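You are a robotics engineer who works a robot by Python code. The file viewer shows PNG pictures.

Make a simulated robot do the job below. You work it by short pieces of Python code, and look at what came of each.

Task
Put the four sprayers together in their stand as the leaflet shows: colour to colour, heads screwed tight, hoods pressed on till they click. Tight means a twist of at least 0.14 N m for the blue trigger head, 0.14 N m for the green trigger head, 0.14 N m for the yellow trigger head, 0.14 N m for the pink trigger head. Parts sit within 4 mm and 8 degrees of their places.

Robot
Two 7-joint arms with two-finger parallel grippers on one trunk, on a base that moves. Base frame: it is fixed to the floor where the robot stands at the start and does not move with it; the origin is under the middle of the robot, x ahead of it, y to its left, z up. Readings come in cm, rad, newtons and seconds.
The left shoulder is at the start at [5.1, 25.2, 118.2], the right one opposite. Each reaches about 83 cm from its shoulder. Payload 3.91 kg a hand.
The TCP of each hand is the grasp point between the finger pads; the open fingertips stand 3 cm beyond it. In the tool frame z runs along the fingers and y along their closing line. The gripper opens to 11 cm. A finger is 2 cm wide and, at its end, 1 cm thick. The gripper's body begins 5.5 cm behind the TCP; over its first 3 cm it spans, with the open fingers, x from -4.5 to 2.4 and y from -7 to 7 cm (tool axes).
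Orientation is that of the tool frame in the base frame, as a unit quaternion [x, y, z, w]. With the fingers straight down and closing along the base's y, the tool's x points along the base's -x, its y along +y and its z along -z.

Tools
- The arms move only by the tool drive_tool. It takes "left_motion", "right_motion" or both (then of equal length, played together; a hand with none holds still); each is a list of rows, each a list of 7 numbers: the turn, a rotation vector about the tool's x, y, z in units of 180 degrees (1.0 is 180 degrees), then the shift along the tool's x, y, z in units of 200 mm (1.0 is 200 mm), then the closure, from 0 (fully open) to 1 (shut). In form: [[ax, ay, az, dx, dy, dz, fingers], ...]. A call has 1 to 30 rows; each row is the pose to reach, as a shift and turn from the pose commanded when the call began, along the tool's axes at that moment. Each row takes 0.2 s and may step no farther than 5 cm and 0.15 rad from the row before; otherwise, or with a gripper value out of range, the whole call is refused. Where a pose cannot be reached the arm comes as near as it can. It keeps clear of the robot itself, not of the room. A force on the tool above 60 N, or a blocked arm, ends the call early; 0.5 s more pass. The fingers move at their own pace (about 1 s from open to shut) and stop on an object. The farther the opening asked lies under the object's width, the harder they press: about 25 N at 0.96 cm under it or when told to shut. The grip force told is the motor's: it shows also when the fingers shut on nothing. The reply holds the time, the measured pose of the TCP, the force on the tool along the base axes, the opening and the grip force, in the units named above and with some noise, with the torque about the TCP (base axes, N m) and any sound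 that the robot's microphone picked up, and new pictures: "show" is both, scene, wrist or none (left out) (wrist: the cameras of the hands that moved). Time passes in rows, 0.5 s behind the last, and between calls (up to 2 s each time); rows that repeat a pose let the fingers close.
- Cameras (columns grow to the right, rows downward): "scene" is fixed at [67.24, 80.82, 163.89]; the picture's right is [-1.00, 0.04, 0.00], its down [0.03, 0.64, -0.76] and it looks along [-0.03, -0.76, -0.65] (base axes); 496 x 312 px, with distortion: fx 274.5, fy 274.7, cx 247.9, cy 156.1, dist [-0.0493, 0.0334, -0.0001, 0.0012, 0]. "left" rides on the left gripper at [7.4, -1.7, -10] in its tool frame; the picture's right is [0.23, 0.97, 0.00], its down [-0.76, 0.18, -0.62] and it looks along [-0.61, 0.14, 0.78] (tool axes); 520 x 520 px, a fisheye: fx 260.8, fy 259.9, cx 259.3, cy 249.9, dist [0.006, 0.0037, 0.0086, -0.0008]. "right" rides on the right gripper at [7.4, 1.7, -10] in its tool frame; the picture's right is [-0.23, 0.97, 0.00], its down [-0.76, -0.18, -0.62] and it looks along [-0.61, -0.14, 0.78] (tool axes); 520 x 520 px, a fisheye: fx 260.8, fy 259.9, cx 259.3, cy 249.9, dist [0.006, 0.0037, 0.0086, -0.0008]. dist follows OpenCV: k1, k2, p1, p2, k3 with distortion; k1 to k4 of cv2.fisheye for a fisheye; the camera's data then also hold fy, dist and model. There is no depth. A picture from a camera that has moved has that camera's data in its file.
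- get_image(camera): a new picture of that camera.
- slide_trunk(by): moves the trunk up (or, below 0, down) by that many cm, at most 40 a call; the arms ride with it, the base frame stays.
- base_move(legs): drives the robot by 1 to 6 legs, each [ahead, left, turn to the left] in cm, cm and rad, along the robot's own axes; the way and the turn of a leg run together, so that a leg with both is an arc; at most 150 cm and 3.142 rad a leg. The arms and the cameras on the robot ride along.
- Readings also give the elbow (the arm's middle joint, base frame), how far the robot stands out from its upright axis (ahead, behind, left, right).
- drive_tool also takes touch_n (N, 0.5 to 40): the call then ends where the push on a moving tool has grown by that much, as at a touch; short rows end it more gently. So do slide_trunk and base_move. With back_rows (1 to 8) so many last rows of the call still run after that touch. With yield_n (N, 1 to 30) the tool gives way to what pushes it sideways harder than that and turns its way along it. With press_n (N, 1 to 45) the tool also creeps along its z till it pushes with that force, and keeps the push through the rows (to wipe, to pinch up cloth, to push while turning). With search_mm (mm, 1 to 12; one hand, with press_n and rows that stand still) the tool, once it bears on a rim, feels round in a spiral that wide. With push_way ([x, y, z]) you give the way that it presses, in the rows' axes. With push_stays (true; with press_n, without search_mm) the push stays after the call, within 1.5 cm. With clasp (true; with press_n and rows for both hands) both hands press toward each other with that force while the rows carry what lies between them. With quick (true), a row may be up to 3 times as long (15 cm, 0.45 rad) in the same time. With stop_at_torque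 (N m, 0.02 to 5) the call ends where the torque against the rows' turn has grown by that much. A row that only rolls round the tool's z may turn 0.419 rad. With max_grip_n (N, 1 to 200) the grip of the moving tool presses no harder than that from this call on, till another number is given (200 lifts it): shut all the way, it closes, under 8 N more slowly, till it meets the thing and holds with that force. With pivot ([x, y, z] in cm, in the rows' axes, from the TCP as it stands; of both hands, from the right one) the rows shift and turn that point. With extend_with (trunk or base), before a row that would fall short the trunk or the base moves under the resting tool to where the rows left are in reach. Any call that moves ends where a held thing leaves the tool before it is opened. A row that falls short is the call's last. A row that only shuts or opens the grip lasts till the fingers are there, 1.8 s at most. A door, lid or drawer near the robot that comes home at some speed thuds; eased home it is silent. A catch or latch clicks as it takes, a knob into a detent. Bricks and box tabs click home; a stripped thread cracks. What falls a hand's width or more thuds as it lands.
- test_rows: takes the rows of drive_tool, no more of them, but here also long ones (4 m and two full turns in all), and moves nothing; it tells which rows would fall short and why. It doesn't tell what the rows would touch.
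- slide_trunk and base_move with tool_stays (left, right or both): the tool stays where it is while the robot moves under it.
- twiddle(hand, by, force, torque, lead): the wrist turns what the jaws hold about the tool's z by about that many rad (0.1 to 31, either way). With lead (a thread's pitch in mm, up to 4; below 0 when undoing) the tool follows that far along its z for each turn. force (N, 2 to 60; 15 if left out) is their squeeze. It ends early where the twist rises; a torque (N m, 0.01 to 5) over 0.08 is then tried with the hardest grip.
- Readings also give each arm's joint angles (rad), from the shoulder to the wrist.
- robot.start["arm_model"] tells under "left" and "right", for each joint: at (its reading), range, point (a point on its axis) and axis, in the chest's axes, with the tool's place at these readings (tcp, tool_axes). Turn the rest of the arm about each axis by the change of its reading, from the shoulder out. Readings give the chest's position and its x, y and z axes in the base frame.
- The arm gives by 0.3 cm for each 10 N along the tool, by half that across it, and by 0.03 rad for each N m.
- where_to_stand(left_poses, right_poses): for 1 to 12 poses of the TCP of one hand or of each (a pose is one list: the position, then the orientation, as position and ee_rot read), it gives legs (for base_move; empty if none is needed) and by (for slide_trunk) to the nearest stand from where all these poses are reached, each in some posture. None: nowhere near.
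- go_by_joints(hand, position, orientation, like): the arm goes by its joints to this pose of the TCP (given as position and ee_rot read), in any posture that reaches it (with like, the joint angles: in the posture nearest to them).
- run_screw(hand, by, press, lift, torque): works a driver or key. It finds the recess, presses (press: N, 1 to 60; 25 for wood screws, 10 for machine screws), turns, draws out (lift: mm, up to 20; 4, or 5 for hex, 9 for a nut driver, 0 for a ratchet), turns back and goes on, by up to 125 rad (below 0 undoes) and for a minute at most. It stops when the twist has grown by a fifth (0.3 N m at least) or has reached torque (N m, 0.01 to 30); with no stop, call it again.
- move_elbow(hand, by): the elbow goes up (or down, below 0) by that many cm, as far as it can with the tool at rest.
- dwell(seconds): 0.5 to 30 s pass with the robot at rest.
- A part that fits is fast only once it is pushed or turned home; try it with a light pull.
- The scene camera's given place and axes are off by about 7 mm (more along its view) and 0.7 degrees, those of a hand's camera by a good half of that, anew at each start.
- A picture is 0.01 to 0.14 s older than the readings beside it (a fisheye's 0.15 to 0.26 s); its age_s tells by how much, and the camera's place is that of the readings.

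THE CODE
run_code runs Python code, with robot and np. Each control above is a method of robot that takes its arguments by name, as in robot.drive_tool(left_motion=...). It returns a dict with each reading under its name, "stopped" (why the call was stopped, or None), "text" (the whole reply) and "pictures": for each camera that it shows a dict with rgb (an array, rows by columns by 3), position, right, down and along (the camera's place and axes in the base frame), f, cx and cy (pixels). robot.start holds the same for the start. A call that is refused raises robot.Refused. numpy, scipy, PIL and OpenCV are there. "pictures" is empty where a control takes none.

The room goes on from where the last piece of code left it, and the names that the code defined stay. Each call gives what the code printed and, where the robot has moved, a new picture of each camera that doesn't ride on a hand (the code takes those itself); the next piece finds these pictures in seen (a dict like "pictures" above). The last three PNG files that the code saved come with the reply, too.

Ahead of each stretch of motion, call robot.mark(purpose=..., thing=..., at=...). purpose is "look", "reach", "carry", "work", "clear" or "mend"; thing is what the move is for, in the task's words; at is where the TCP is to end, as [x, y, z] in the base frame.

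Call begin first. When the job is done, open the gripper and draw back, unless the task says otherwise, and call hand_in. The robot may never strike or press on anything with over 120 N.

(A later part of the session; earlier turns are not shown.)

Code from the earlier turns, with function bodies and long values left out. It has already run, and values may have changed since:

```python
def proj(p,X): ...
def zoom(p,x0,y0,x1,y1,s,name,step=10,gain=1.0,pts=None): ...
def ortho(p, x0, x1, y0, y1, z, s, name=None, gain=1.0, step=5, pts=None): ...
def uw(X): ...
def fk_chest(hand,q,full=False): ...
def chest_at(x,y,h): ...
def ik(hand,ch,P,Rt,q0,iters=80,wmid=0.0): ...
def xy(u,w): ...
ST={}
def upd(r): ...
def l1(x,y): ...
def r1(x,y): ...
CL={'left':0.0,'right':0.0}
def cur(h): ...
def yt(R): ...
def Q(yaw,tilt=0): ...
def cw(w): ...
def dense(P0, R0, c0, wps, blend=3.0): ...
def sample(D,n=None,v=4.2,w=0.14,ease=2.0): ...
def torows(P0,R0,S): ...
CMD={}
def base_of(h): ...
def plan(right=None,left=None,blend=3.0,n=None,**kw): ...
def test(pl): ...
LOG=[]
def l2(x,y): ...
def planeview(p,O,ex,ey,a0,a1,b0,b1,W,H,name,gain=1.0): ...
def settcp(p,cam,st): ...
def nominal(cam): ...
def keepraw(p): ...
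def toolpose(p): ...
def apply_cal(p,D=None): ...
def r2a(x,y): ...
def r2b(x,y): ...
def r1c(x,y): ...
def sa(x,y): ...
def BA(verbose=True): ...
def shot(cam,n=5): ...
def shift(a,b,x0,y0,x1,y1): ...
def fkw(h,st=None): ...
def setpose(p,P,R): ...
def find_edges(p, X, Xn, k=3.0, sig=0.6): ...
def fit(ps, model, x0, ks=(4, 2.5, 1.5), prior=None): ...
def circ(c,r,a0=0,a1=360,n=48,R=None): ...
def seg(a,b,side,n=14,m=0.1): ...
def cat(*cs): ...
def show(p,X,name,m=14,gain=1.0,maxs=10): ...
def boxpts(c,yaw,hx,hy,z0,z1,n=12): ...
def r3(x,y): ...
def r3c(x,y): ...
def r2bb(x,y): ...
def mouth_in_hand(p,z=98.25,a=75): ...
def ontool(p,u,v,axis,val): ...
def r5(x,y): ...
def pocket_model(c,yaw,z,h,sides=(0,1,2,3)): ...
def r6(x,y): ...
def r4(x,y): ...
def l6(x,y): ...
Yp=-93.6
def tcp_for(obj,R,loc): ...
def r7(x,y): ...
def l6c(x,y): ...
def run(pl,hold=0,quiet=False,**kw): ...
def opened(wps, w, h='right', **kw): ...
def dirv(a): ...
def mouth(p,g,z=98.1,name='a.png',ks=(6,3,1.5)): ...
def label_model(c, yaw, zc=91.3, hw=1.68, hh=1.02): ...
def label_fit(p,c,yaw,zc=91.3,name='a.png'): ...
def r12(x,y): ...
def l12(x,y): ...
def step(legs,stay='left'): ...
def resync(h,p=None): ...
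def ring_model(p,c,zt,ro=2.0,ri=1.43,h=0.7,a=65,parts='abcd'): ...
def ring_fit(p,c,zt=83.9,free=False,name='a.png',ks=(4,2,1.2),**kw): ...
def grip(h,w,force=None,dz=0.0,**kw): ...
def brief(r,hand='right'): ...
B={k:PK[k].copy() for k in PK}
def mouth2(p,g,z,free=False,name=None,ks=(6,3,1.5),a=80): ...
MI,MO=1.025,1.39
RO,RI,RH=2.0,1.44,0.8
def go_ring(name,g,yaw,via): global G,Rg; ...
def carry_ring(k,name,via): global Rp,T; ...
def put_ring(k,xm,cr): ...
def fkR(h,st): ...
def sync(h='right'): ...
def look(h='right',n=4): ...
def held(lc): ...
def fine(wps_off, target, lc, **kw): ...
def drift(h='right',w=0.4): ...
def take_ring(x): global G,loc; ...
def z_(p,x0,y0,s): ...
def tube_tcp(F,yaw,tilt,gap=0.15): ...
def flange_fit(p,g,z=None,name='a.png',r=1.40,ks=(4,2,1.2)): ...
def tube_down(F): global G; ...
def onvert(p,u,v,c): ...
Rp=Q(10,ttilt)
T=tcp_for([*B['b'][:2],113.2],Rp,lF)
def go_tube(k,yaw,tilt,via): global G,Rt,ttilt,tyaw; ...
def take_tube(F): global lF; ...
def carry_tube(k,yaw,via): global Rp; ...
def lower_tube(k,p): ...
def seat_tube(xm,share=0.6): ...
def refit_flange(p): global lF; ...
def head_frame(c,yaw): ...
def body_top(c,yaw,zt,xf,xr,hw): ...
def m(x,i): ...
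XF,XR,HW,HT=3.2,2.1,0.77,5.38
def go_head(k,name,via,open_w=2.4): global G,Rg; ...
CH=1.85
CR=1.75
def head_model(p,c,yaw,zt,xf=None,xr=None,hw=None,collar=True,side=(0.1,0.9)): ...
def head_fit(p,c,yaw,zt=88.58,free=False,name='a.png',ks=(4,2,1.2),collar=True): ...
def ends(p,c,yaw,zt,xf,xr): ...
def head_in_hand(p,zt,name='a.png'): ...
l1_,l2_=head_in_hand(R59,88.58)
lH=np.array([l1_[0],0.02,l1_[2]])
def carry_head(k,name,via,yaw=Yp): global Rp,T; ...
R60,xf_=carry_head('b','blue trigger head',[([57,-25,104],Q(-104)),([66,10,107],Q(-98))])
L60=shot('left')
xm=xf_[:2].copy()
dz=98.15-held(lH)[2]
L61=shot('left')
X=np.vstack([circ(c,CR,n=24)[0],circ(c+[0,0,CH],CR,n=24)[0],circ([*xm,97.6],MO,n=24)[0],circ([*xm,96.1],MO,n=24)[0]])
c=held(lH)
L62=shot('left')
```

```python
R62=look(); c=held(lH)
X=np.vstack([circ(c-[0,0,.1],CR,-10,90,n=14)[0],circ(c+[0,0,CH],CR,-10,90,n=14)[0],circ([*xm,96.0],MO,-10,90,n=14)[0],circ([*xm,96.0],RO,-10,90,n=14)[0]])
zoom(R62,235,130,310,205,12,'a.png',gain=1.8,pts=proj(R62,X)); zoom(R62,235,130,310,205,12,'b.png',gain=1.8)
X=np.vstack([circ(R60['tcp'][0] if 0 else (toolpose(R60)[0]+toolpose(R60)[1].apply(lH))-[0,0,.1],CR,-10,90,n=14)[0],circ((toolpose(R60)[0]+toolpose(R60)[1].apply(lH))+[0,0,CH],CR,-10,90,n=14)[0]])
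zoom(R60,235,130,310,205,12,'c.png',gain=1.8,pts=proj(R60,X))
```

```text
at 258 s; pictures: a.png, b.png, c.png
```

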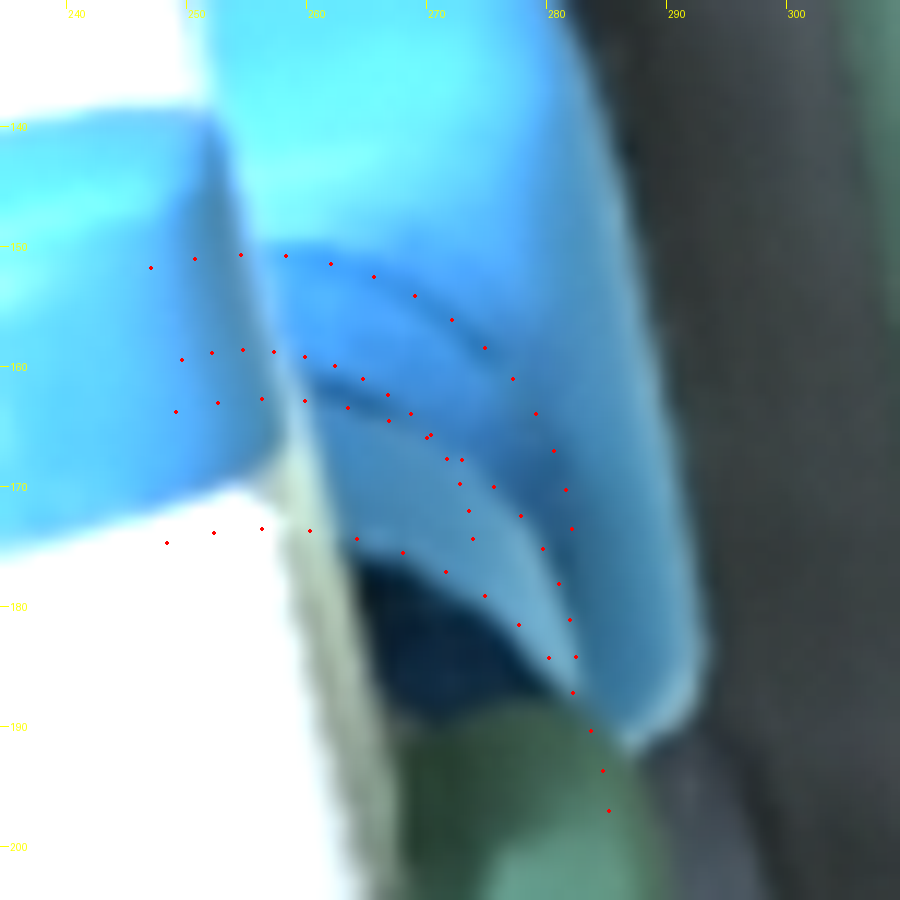

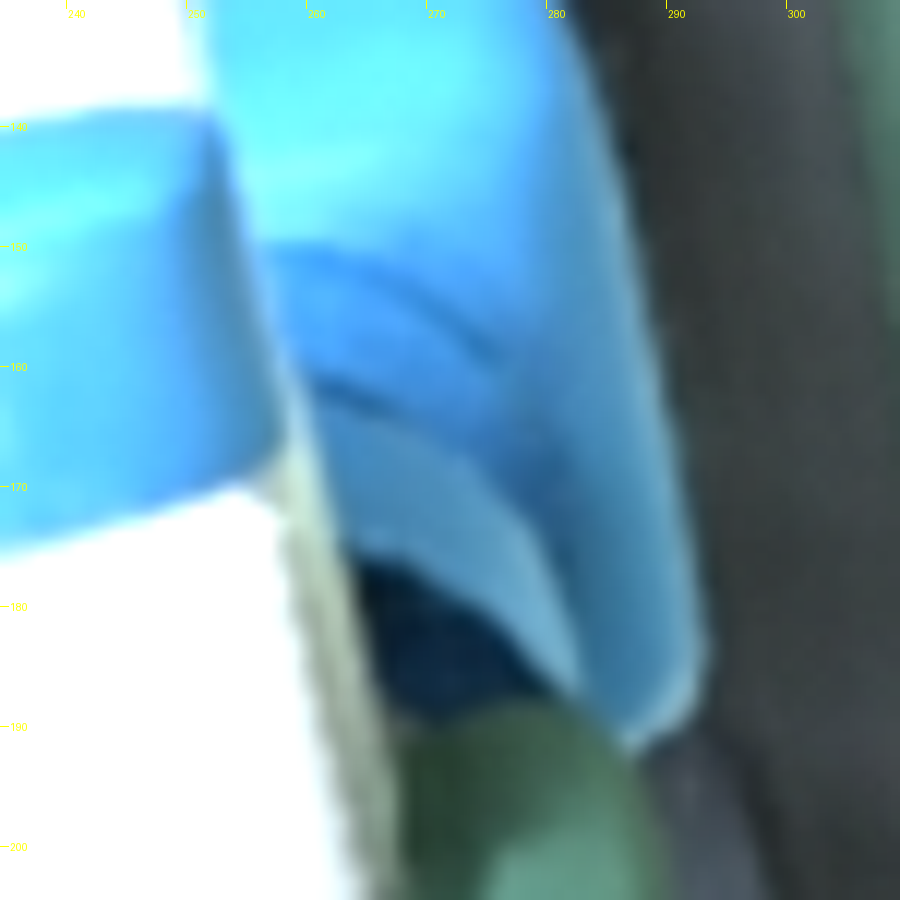

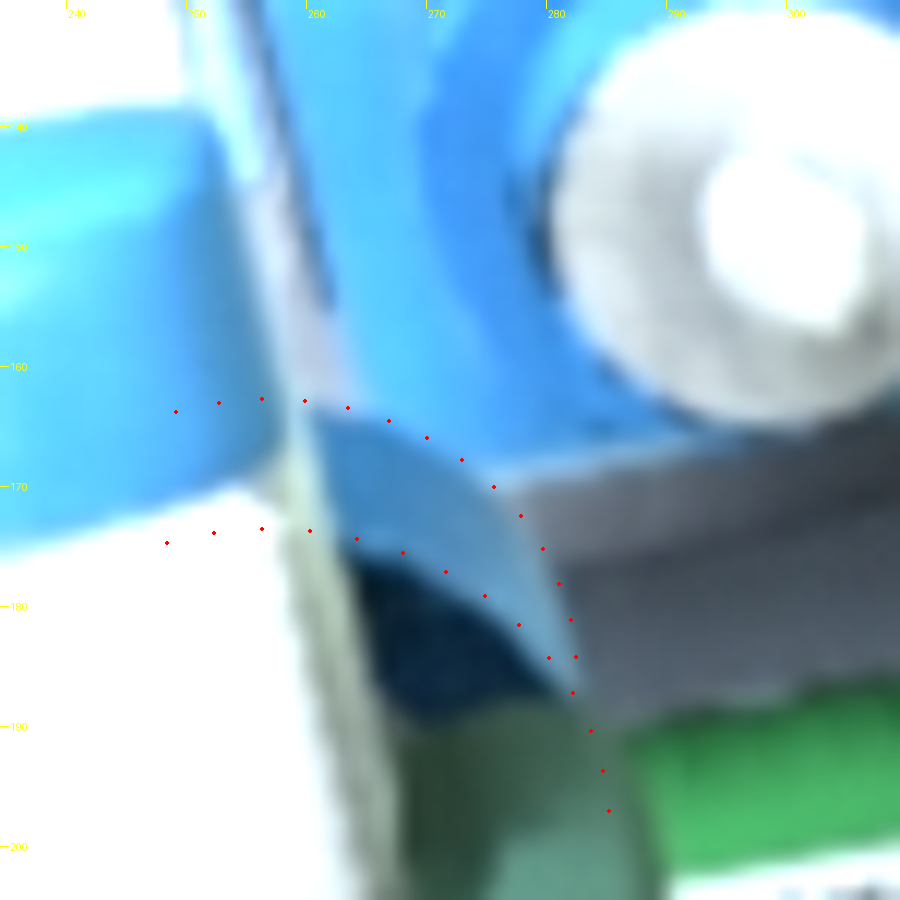

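```python
lH[0]-=0.06; lH[2]+=0.1; xm=xm+[0,0.03]
robot.mark(purpose='mend',thing='blue trigger head',at=[75.6,39.9,103])
r=fine([(0.3,0.12),(0.9,0.15),(0.9,-2.0)],xm,lH,v=0.22,ease=1,blend=0.03,touch_n=4)
c=held(lH); print(c,xm); L63=shot('left')
zoom(L63,290,55,350,115,14,'a.png',gain=1.4)
```

```text
correction [-0.1   0.16  0.  ]
t 259.7 | right [ 75.54  39.91 104.14] F [0.4, 0.3, 0.9] T [-0.02, 0.05, -0.01] w 1.51 g 19.7
   >> stopped in row 5 (right hand): the force on the tool changed by as much as was asked; the commanded pose now lies on the row's line, as far along as the tool got
   yaw,tilt [-93.6  -0.1] q [2.082, -0.225, -1.714, 0.906, -1.344, 1.525, -0.339] elbow [60.77, 12.93, 123.94] err [ 0.11 -0.06  2.04]
   cmd now [ 75.43  39.97 104.11] [-93.6   0. ]
[75.52167214 39.62451164 97.78517624] [75.59311078 39.52424307]
at 260 s; pictures: scene, a.png
```

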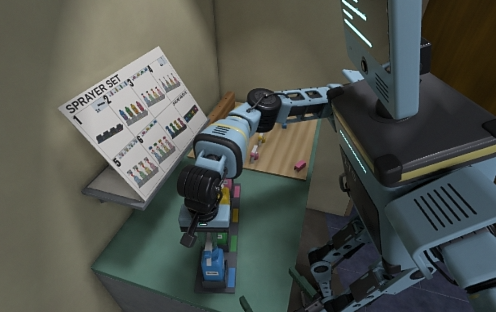

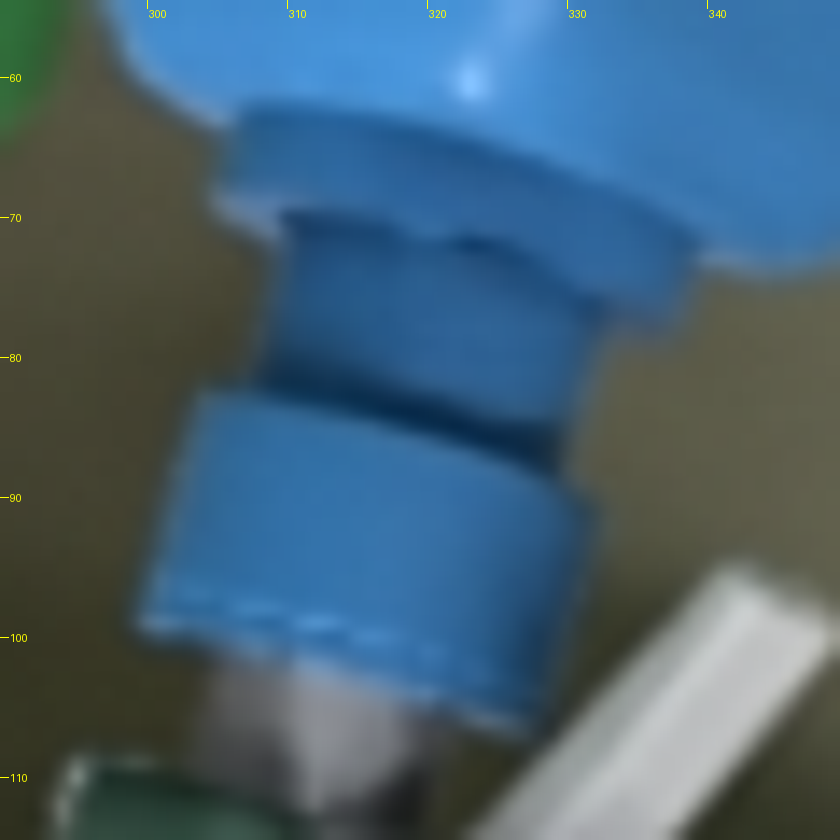

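```python
def press_rows(n=2,**kw):
    r=upd(robot.drive_tool(right_motion=[[0,0,0,0,0,0,CL['right']]]*n,**kw)); LOG.append(r); CMD.pop('right',None); brief(r); return r
robot.mark(purpose='work',thing='blue trigger head',at=[75.6,39.9,103])
r=press_rows(press_n=8,search_mm=2)
sync(); c=held(lH); print(c,xm); L64=shot('left')
zoom(L64,290,55,350,115,14,'a.png',gain=1.4)
```

```text
t 276.8 | right [ 75.41  39.86 104.2 ] F [0.0, 0.1, 7.9] T [-0.03, -0.04, 0.03] w 1.51 g 19.1
   >> the right tool went since the first touch: [0.05, -0.16, 0.0]
[75.55049037 39.46525816 97.81144241] [75.59311078 39.52424307]
at 277 s; pictures: scene, a.png
```

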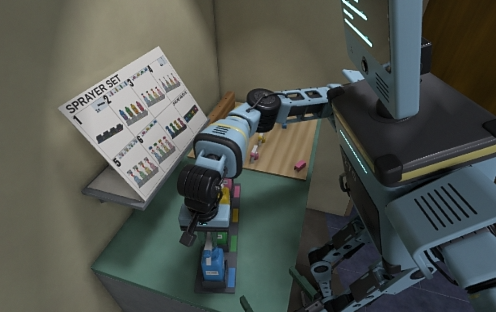

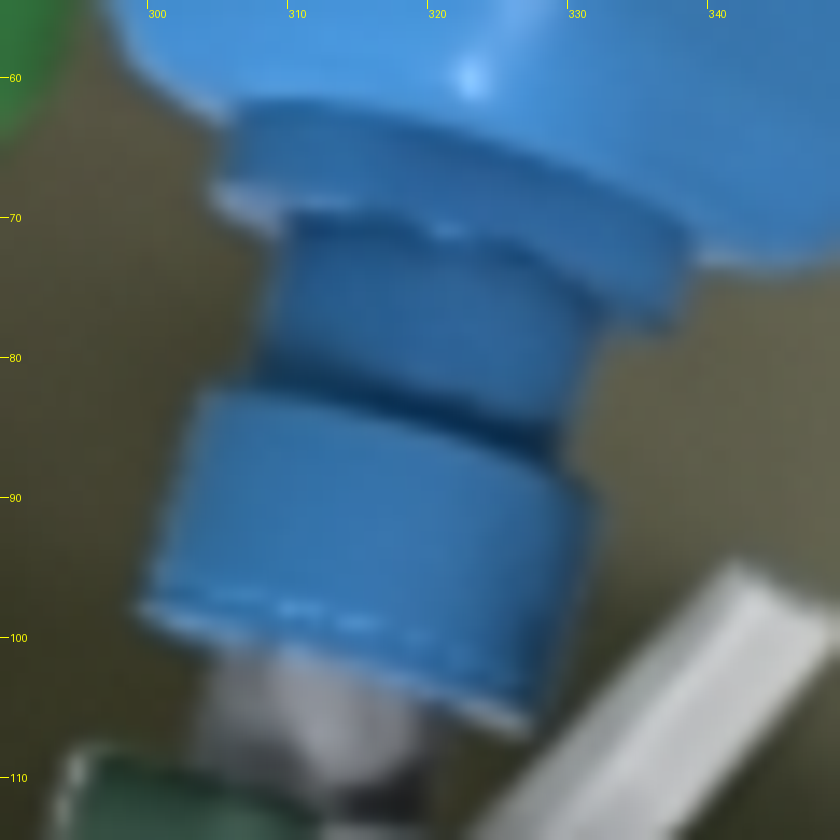

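```python
def turn(ang,step=0.2,press=5,tq=0.12,ease=1.5,**kw):
    n=int(np.ceil(abs(ang)/step+ease)); t=np.arange(n)+.5; v=np.minimum(1,np.minimum(t,n-t)/max(ease,1e-3)); a=np.cumsum(v)/v.sum()*ang
    z0=held(lH)[2]; y0=yt(fkR('right',ST)[1])[0]
    args=dict(right_motion=[[0,0,x/np.pi,0,0,0,CL['right']] for x in a],pivot=[float(lH[0]),float(lH[1]),0.0],**kw)
    if press: args['press_n']=press
    if tq: args['stop_at_torque']=tq
    r=upd(robot.drive_tool(**args)); LOG.append(r); brief(r); sync()
    print('   yaw',round(y0,1),'->',round(yt(fkR('right',ST)[1])[0],1),'collar',held(lH).round(2),'dz',round(held(lH)[2]-z0,3),'q7',r['right_joint angles'][6])
    return r
print(robot.test_rows(right_motion=[[0,0,k/10,0,0,0,CL['right']] for k in range(1,11)])['text'])
r=turn(np.pi)
L65=shot('left'); zoom(L65,280,50,360,130,11,'a.png',gain=1.4)
```

```text
every row is in reach
t 280.8 | right [ 75.5   39.36 103.04] F [-0.5, 0.0, 4.1] T [-0.04, 0.13, 0.05] w 1.51 g 18.7
   yaw -94.7 -> 86.1 collar [75.43 39.45 96.72] dz -1.095 q7 2.798
at 281 s; pictures: scene, a.png
```

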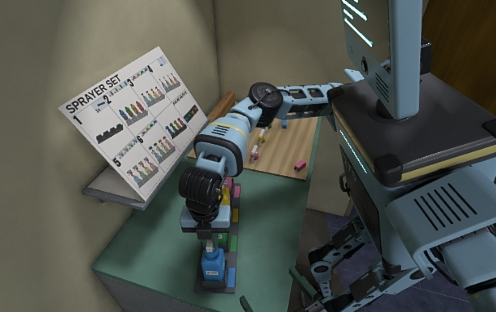

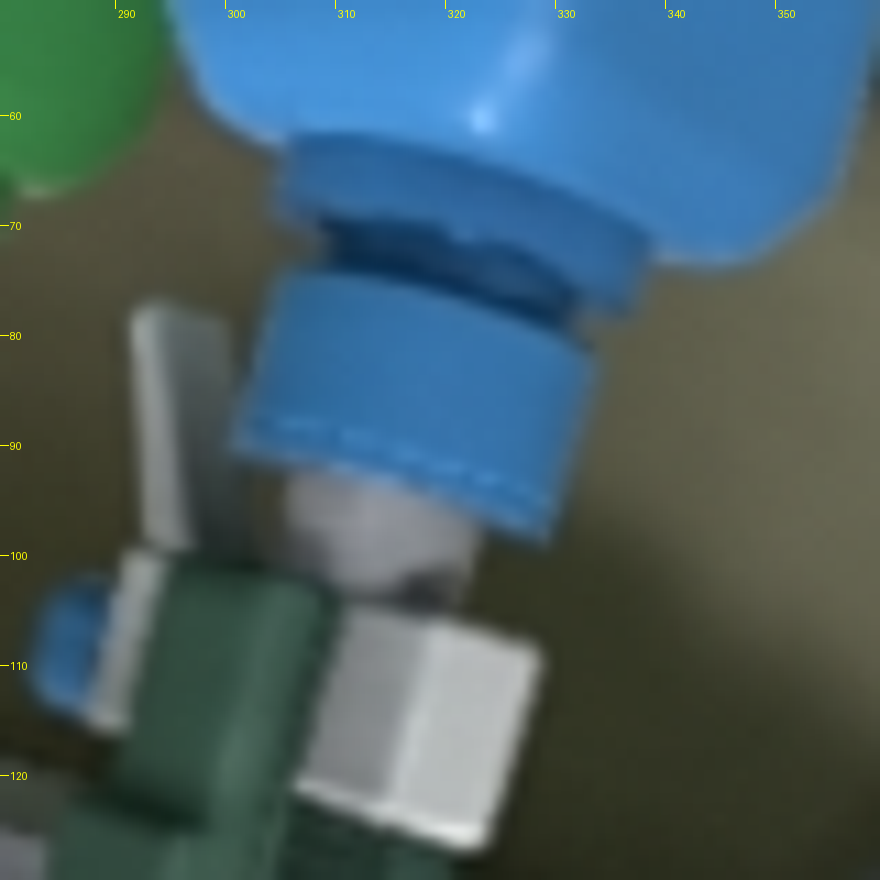

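```python
def regrip(axis,back=np.pi,force=12,lift=2.7,close=True):
    global lH
    P,R=fkR('right',ST); zc=held(lH)[2]; z1=zc+lH[2]
    def row(Pw,a,c): return [0,0,-a/np.pi,*(R.inv().apply(np.array(Pw)-P)/20),c]
    A=np.r_[axis[:2],z1]; up=A+[0,0,lift]; rows=[row(P,0,cw(3.0))]
    for s,a,w in((.25,0,3.6),(.7,0,4.2),(1,0.1,4.4)): rows.append(row(P+s*(up-P),a,cw(w)))
    n=int(np.ceil((back-0.2)/0.39))
    for a in np.linspace(0.1,back-0.1,n+1)[1:]: rows.append(row(up,a,cw(4.4)))
    for s,w in((.2,4.0),(.6,3.4),(.9,3.0),(1,2.8)): rows.append(row(up+s*(A-up),back,cw(w)))
    if close: rows.append(row(A,back,1.0))
    r=upd(robot.drive_tool(right_motion=rows,max_grip_n=force)); LOG.append(r); CL['right']=rows[-1][6]; sync(); brief(r)
    P,R=fkR('right',ST); lH=np.array([0,0,P[2]-zc]); print('   yaw',round(yt(R)[0],1),'q7',r['right_joint angles'][6],'tcp',P.round(2))
    return r
robot.mark(purpose='work',thing='blue trigger head',at=[75.6,39.5,102.5])
r=regrip([75.57,39.5])
R66=look(); zoom(R66,190,120,330,300,5,'b.png')
if 1.35<r['right_width']<1.7 and not r['stopped']:
    r=turn(np.pi,press=4)
L66=shot('left'); zoom(L66,280,50,360,130,11,'a.png',gain=1.4)
```

```text
t 285.3 | right [ 75.79  39.54 102.76] F [0.3, -0.5, -0.2] T [0.03, 0.02, -0.03] w 1.97 g 12.4
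   yaw -93.8 q7 -0.332 tcp [ 75.68  39.44 102.93]
at 285 s; pictures: scene, b.png, a.png
```

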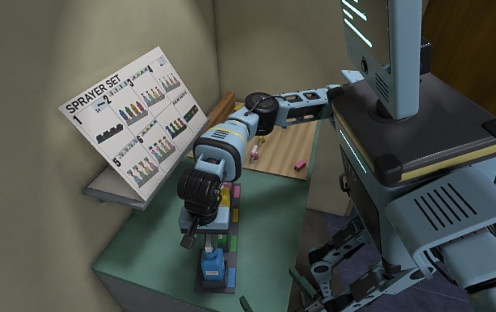

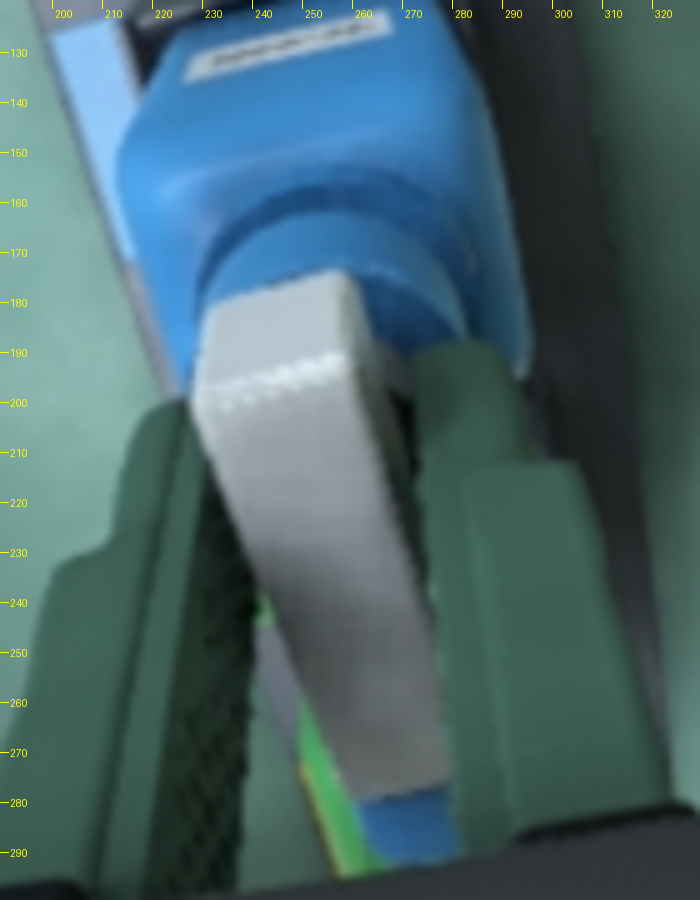

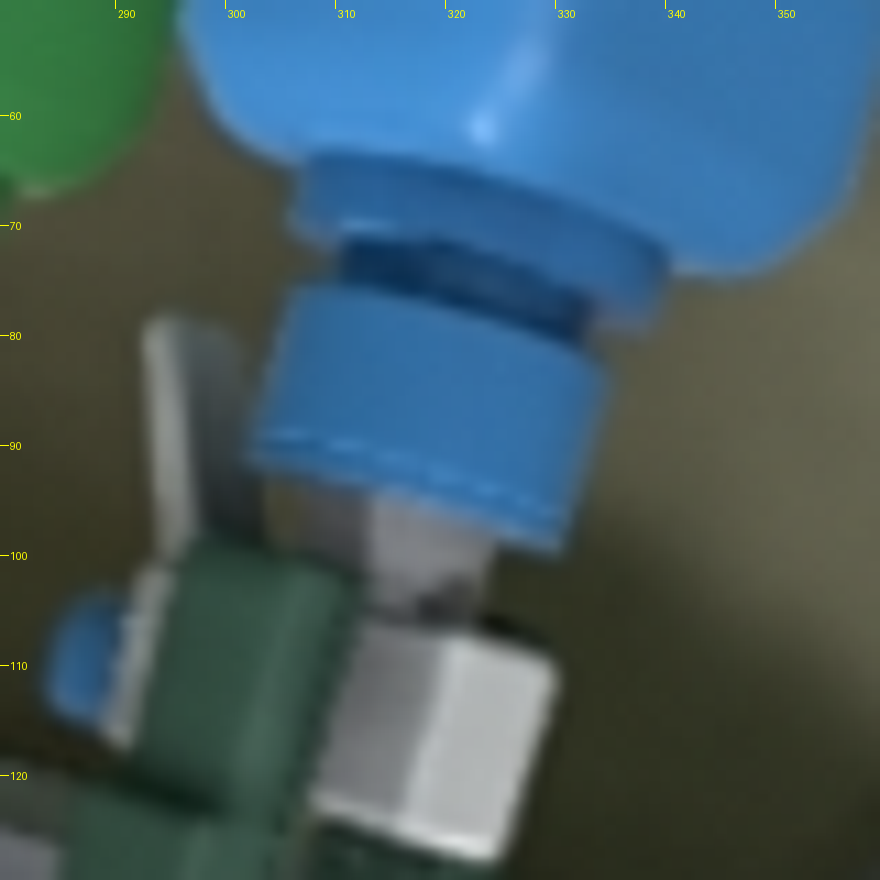

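```python
r=upd(robot.dwell(seconds=0.5)); brief(r)
if 1.35<r['right_width']<1.7:
    r=turn(np.pi,press=4)
L67=shot('left'); zoom(L67,280,50,360,130,11,'a.png',gain=1.4)
R67=look(); zoom(R67,190,120,330,300,5,'b.png')
```

```text
t 285.8 | right [ 75.8   39.54 102.78] F [-0.3, 0.2, -0.7] T [0.05, -0.01, -0.02] w 1.95 g 12.1
at 286 s; pictures: scene, a.png, b.png
```

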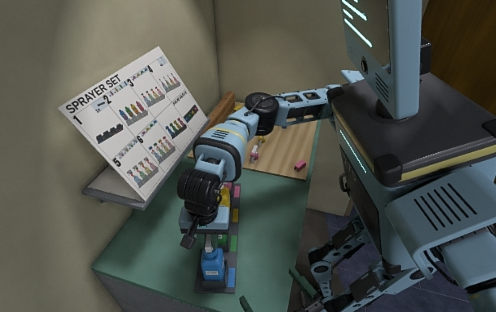

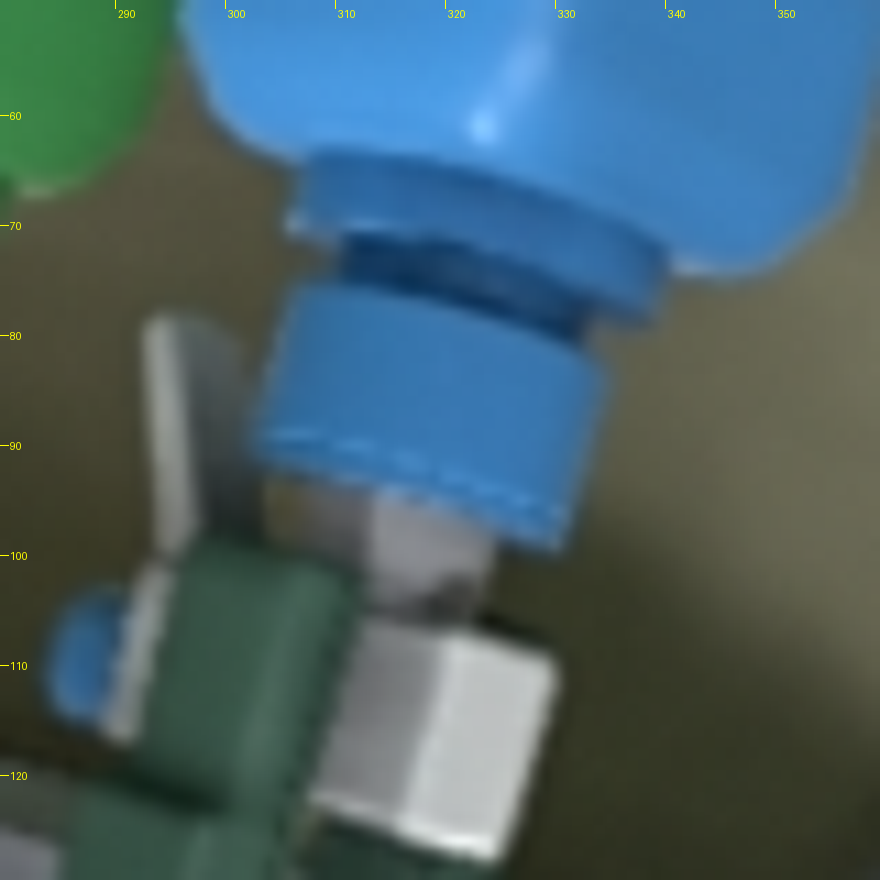

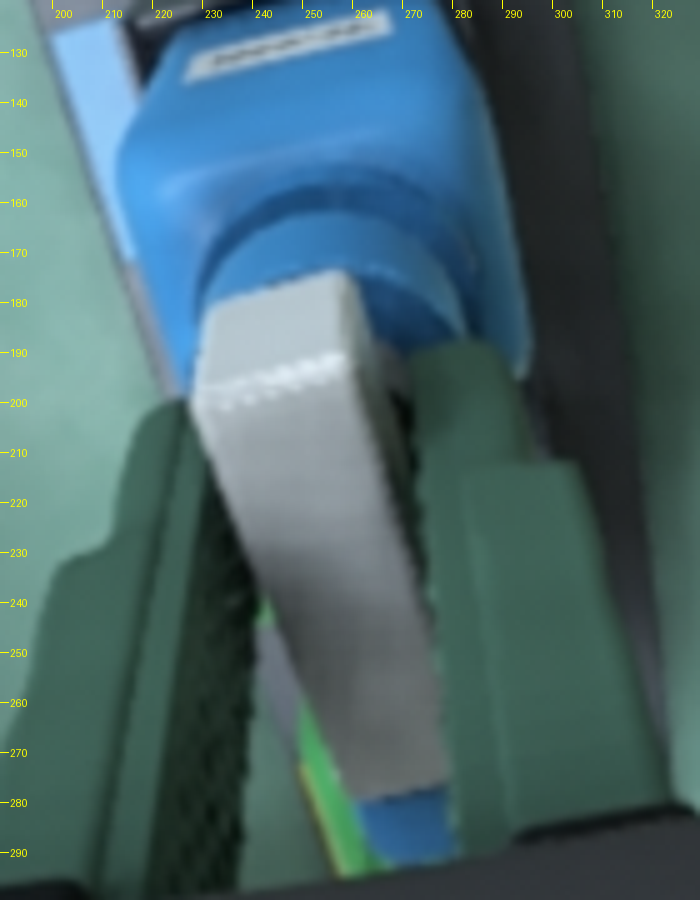

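```python
P,R=sync(); zc=held(lH)[2]
def rowsW(pts): return [[0,0,0,*(R.inv().apply(np.array(d_))/20),c] for d_,c in pts]
robot.mark(purpose='mend',thing='blue trigger head',at=[75.6,39.5,103.3])
dd=[-0.08,0.04,0.48]
r=upd(robot.drive_tool(right_motion=rowsW([([0,0,0],cw(2.7)),(np.array(dd)*.6,cw(2.7)),(dd,cw(2.7)),(dd,1.0)]),max_grip_n=12)); LOG.append(r); CL['right']=1.0; brief(r); P,R=sync()
lH=np.array([0,0,P[2]-zc]); print(lH,P)
if 1.35<r['right_width']<1.7:
    robot.mark(purpose='work',thing='blue trigger head',at=[75.6,39.5,102.9])
    r=turn(np.pi,press=4)
L67=shot('left'); zoom(L67,280,50,360,130,11,'a.png',gain=1.4)
```

```text
t 288.3 | right [ 75.69  39.58 103.37] F [-1.1, -0.6, -0.2] T [0.0, 0.01, -0.01] w 1.56 g 7.1
[0.         0.         6.70846592] [ 75.59656336  39.47375252 103.42488142]
t 292.4 | right [ 75.69  39.58 103.17] F [-0.4, 0.0, 4.2] T [-0.03, 0.07, 0.01] w 1.53 g 12.2
   yaw -93.7 -> 86.2 collar [75.65 39.41 96.49] dz -0.223 q7 2.796
at 292 s; pictures: scene, a.png
```

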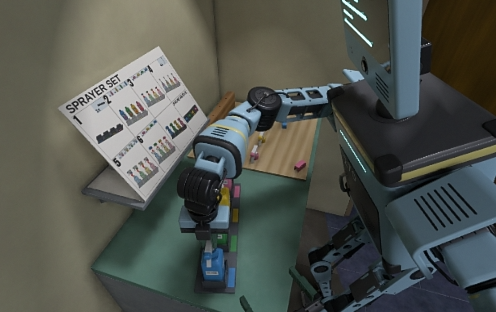

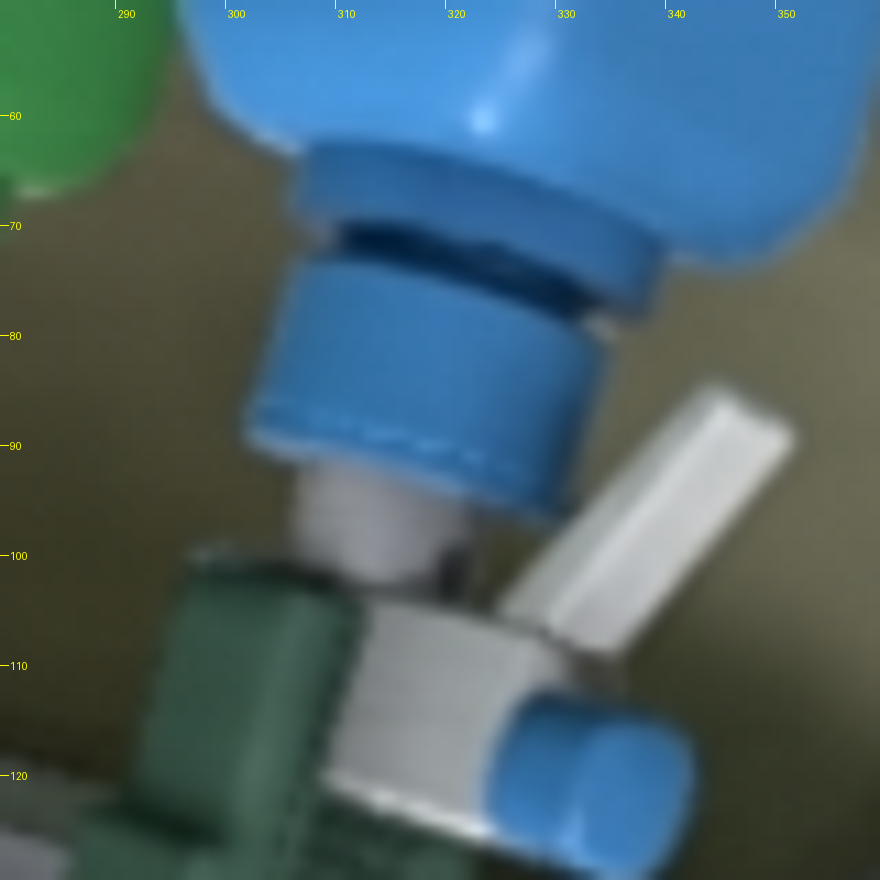

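```python
def gapL(l,name=None):
    # collar's lower edge and ring's upper edge along the near side, as the left camera sees them
    zoom(l,*np.round(proj(l,[*ax,97.5])[0]+[-35,-32]).astype(int),*np.round(proj(l,[*ax,97.5])[0]+[35,38]).astype(int),12,name or 'a.png',gain=1.4)
ax=np.array([75.6,39.46])
r=regrip(ax)
if 1.35<r['right_width']<1.7 and not r['stopped']:
    r=turn(np.pi,step=0.12,press=4,tq=0.1)
L68=shot('left'); gapL(L68)
```

```text
t 297.3 | right [ 75.62  39.7  102.98] F [-0.1, -0.1, 0.2] T [0.0, -0.02, 0.01] w 1.53 g 11.8
   yaw -93.6 q7 -0.325 tcp [ 75.53  39.59 103.13]
t 303.3 | right [ 75.53  39.64 102.78] F [0.4, -0.7, 2.5] T [-0.11, 0.04, -0.01] w 1.53 g 11.4
   yaw -93.6 -> 86.5 collar [75.53 39.51 96.33] dz -0.168 q7 2.805
at 303 s; pictures: scene, a.png
```

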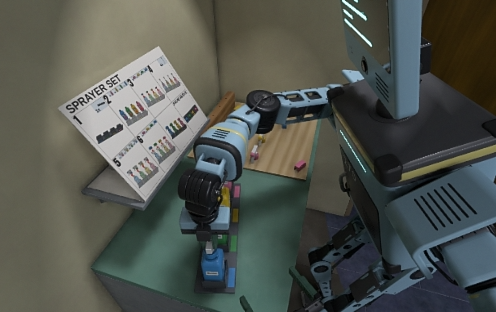

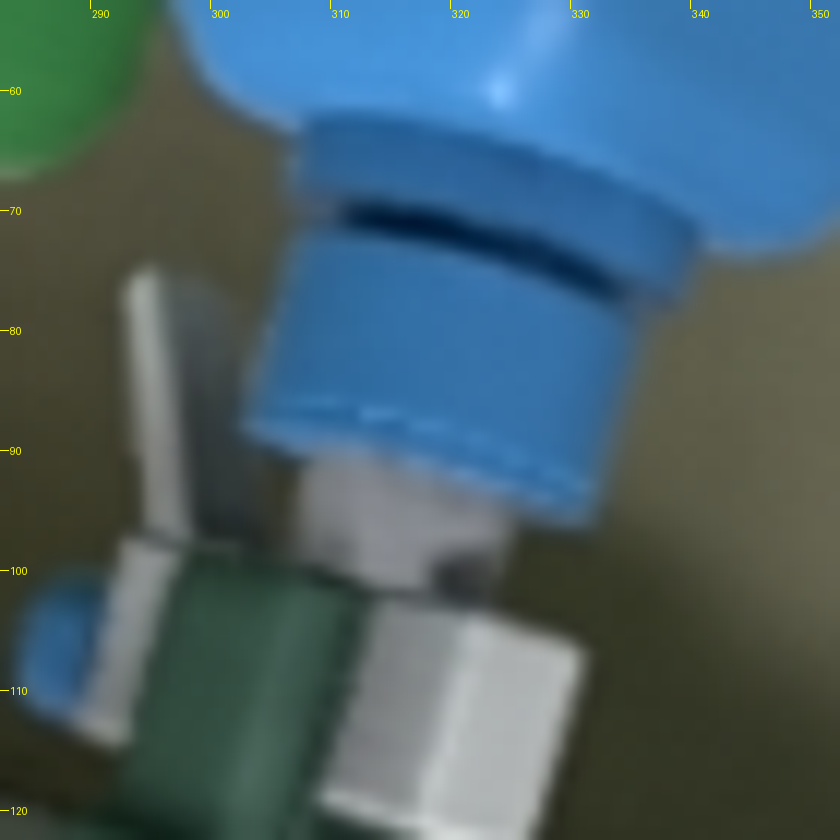

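```python
r=regrip(ax)
if 1.35<r['right_width']<1.7 and not r['stopped']:
    r=turn(np.pi+0.12,step=0.115,press=3,tq=0.1)
L69=shot('left'); gapL(L69)
```

```text
t 308.4 | right [ 75.64  39.63 102.86] F [-1.3, 0.1, 0.0] T [0.0, 0.15, 0.0] w 1.54 g 12.1
   yaw -93.4 q7 -0.33 tcp [ 75.59  39.51 102.85]
t 314.9 | right [ 75.7   39.55 102.54] F [-3.3, -0.7, 3.5] T [-0.01, 0.12, 0.03] w 1.53 g 12.5
   yaw -93.4 -> 79.4 collar [75.52 39.46 96.15] dz -0.175 q7 2.93
at 315 s; pictures: scene, a.png
```

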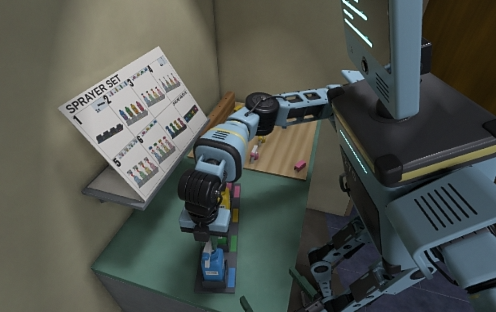

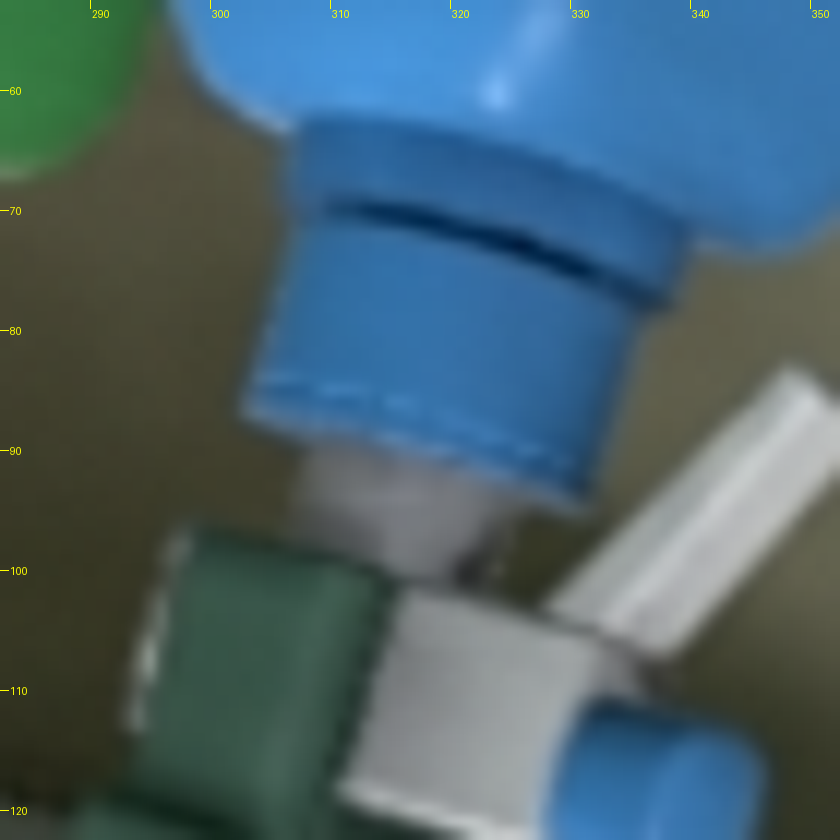

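```python
import inspect
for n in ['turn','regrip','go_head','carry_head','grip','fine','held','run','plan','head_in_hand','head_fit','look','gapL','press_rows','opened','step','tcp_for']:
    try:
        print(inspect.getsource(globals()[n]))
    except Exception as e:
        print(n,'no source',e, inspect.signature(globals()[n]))
```

```text
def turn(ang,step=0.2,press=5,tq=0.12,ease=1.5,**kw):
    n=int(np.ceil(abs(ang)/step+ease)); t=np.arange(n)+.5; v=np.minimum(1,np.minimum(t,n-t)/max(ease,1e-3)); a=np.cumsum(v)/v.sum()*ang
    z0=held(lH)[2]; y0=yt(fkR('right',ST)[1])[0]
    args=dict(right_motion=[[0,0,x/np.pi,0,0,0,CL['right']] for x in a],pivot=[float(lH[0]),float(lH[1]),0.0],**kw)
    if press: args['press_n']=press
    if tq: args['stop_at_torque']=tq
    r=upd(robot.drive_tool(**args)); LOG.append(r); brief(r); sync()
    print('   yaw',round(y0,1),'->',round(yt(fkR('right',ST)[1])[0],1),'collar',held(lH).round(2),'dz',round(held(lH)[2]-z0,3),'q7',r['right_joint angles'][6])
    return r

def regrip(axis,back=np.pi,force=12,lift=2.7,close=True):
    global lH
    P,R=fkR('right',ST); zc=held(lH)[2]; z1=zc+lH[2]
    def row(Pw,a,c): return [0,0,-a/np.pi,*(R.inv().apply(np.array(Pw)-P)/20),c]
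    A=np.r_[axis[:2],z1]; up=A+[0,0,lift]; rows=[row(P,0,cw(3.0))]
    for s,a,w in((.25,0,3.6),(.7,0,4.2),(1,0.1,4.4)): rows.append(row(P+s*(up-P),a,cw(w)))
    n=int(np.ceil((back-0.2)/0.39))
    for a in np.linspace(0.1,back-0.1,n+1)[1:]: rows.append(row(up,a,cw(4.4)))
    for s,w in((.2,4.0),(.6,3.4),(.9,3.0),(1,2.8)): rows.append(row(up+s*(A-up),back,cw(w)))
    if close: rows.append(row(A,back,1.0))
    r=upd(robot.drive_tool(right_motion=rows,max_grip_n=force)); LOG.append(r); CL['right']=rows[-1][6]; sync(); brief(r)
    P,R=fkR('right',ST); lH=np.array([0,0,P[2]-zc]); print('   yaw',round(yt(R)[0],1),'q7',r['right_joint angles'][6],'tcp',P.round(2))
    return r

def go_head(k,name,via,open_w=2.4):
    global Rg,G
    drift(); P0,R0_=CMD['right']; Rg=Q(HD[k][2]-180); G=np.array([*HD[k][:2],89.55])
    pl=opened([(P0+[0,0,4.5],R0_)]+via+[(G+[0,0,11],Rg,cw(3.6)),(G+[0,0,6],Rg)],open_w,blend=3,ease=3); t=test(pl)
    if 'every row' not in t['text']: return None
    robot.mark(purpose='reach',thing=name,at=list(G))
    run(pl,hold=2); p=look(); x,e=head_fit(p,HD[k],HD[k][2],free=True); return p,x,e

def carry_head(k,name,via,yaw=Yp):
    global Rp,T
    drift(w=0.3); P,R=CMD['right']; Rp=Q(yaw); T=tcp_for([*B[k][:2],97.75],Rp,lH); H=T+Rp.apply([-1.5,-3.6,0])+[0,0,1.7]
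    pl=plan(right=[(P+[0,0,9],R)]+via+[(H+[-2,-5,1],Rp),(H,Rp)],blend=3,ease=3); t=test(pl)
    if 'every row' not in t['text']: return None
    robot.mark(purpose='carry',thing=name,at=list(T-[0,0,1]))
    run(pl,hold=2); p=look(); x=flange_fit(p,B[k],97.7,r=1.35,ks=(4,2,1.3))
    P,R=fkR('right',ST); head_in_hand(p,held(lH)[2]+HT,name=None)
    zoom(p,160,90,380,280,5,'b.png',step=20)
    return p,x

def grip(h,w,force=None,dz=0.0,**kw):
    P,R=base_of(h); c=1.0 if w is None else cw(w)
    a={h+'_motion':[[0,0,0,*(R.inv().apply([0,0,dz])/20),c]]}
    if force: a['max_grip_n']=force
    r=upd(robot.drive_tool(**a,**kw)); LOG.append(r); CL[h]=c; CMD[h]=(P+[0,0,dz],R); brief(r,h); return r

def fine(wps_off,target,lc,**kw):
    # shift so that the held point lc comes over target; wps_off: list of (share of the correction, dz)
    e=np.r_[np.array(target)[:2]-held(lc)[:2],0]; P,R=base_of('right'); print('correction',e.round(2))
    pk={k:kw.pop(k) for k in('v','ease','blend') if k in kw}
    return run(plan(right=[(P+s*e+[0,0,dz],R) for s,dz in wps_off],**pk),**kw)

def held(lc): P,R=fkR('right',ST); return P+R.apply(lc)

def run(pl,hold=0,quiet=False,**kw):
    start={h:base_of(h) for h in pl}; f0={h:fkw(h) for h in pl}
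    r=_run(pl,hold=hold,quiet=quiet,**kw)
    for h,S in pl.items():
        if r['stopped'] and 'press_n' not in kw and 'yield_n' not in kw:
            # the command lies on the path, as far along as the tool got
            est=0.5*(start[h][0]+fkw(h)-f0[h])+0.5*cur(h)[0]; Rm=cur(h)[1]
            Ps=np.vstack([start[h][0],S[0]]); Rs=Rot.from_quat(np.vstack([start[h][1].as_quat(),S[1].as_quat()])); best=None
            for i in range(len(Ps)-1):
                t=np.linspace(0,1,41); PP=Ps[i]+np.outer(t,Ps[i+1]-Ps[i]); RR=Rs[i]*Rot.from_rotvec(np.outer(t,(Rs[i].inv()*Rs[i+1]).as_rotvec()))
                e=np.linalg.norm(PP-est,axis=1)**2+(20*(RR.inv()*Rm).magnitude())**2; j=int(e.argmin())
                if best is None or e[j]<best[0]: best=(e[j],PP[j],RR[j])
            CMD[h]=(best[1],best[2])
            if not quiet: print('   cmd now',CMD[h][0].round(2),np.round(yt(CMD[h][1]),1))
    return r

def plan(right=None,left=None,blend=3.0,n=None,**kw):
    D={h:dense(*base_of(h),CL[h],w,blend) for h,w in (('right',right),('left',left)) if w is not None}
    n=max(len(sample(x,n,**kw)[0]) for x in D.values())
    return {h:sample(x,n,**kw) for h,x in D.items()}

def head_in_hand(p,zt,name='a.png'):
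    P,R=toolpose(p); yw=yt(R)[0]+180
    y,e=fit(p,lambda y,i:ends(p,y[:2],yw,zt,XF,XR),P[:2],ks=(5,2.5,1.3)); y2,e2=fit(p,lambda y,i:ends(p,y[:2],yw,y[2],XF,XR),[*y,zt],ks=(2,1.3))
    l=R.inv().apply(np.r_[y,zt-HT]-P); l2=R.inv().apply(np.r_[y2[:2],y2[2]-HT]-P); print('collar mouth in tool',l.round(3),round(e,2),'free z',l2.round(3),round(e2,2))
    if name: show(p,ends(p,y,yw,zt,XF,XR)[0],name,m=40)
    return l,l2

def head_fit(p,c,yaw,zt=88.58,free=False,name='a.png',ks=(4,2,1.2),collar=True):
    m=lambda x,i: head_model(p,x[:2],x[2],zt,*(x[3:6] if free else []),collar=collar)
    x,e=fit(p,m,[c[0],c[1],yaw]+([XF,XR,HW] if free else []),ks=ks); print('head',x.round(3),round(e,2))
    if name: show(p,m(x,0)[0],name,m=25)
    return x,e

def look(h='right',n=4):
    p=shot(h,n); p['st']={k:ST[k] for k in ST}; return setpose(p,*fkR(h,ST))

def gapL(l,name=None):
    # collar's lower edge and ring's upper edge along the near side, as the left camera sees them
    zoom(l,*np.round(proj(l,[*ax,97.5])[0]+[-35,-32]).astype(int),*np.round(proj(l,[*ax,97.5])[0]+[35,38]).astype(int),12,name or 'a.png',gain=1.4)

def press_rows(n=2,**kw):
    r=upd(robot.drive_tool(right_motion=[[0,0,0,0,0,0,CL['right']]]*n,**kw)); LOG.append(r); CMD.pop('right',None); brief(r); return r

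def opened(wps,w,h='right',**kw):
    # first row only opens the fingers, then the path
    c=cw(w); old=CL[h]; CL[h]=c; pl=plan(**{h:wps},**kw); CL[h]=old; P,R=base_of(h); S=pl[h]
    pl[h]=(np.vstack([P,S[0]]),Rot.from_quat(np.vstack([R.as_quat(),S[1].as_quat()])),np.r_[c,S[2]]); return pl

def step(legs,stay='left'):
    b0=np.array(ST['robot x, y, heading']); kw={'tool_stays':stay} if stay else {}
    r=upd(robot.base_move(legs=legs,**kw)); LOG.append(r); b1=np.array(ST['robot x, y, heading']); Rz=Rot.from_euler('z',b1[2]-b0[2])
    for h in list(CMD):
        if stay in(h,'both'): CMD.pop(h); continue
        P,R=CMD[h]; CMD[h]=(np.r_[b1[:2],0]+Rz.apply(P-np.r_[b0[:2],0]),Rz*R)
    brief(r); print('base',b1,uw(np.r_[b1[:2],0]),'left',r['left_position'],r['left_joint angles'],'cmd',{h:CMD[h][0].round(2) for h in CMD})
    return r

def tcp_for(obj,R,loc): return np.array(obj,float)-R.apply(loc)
at 315 s; pictures: none, as the robot has not moved
```

```python
print(LOG[-1]['text'])
p=look(); l=shot('left'); s=shot('scene')
from PIL import Image
Image.fromarray(p['rgb']).resize((1040,1040),Image.LANCZOS).save('a.png'); Image.fromarray(l['rgb'][::-1,::-1]).resize((1040,1040),Image.LANCZOS).save('b.png'); Image.fromarray(s['rgb']).resize((1488,936),Image.LANCZOS).save('c.png')
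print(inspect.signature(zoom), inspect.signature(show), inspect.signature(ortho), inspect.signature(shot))
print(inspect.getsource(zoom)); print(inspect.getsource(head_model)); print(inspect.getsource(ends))
```

```text
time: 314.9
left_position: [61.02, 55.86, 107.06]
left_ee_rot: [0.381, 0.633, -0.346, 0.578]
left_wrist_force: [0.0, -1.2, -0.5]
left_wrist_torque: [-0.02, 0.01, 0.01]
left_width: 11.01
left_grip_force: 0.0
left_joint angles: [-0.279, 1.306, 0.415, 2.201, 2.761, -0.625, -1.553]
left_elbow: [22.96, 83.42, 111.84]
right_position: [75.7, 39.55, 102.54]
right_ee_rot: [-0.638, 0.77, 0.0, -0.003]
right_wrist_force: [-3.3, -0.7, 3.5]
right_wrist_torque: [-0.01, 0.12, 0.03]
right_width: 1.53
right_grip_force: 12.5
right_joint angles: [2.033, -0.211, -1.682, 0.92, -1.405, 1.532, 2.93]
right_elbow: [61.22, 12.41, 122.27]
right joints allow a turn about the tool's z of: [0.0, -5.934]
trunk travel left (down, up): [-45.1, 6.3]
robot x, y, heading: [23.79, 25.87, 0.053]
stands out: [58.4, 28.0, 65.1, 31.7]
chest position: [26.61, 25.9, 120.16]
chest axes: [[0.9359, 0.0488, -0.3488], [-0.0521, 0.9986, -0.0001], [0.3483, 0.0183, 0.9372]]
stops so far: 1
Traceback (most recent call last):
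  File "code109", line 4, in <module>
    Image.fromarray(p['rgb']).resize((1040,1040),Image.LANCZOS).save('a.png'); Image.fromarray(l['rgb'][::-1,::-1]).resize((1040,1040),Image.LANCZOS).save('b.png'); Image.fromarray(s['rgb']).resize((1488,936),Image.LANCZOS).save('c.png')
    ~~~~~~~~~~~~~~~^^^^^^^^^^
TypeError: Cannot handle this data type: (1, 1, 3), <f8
at 315 s; pictures: none, as the robot has not moved
```

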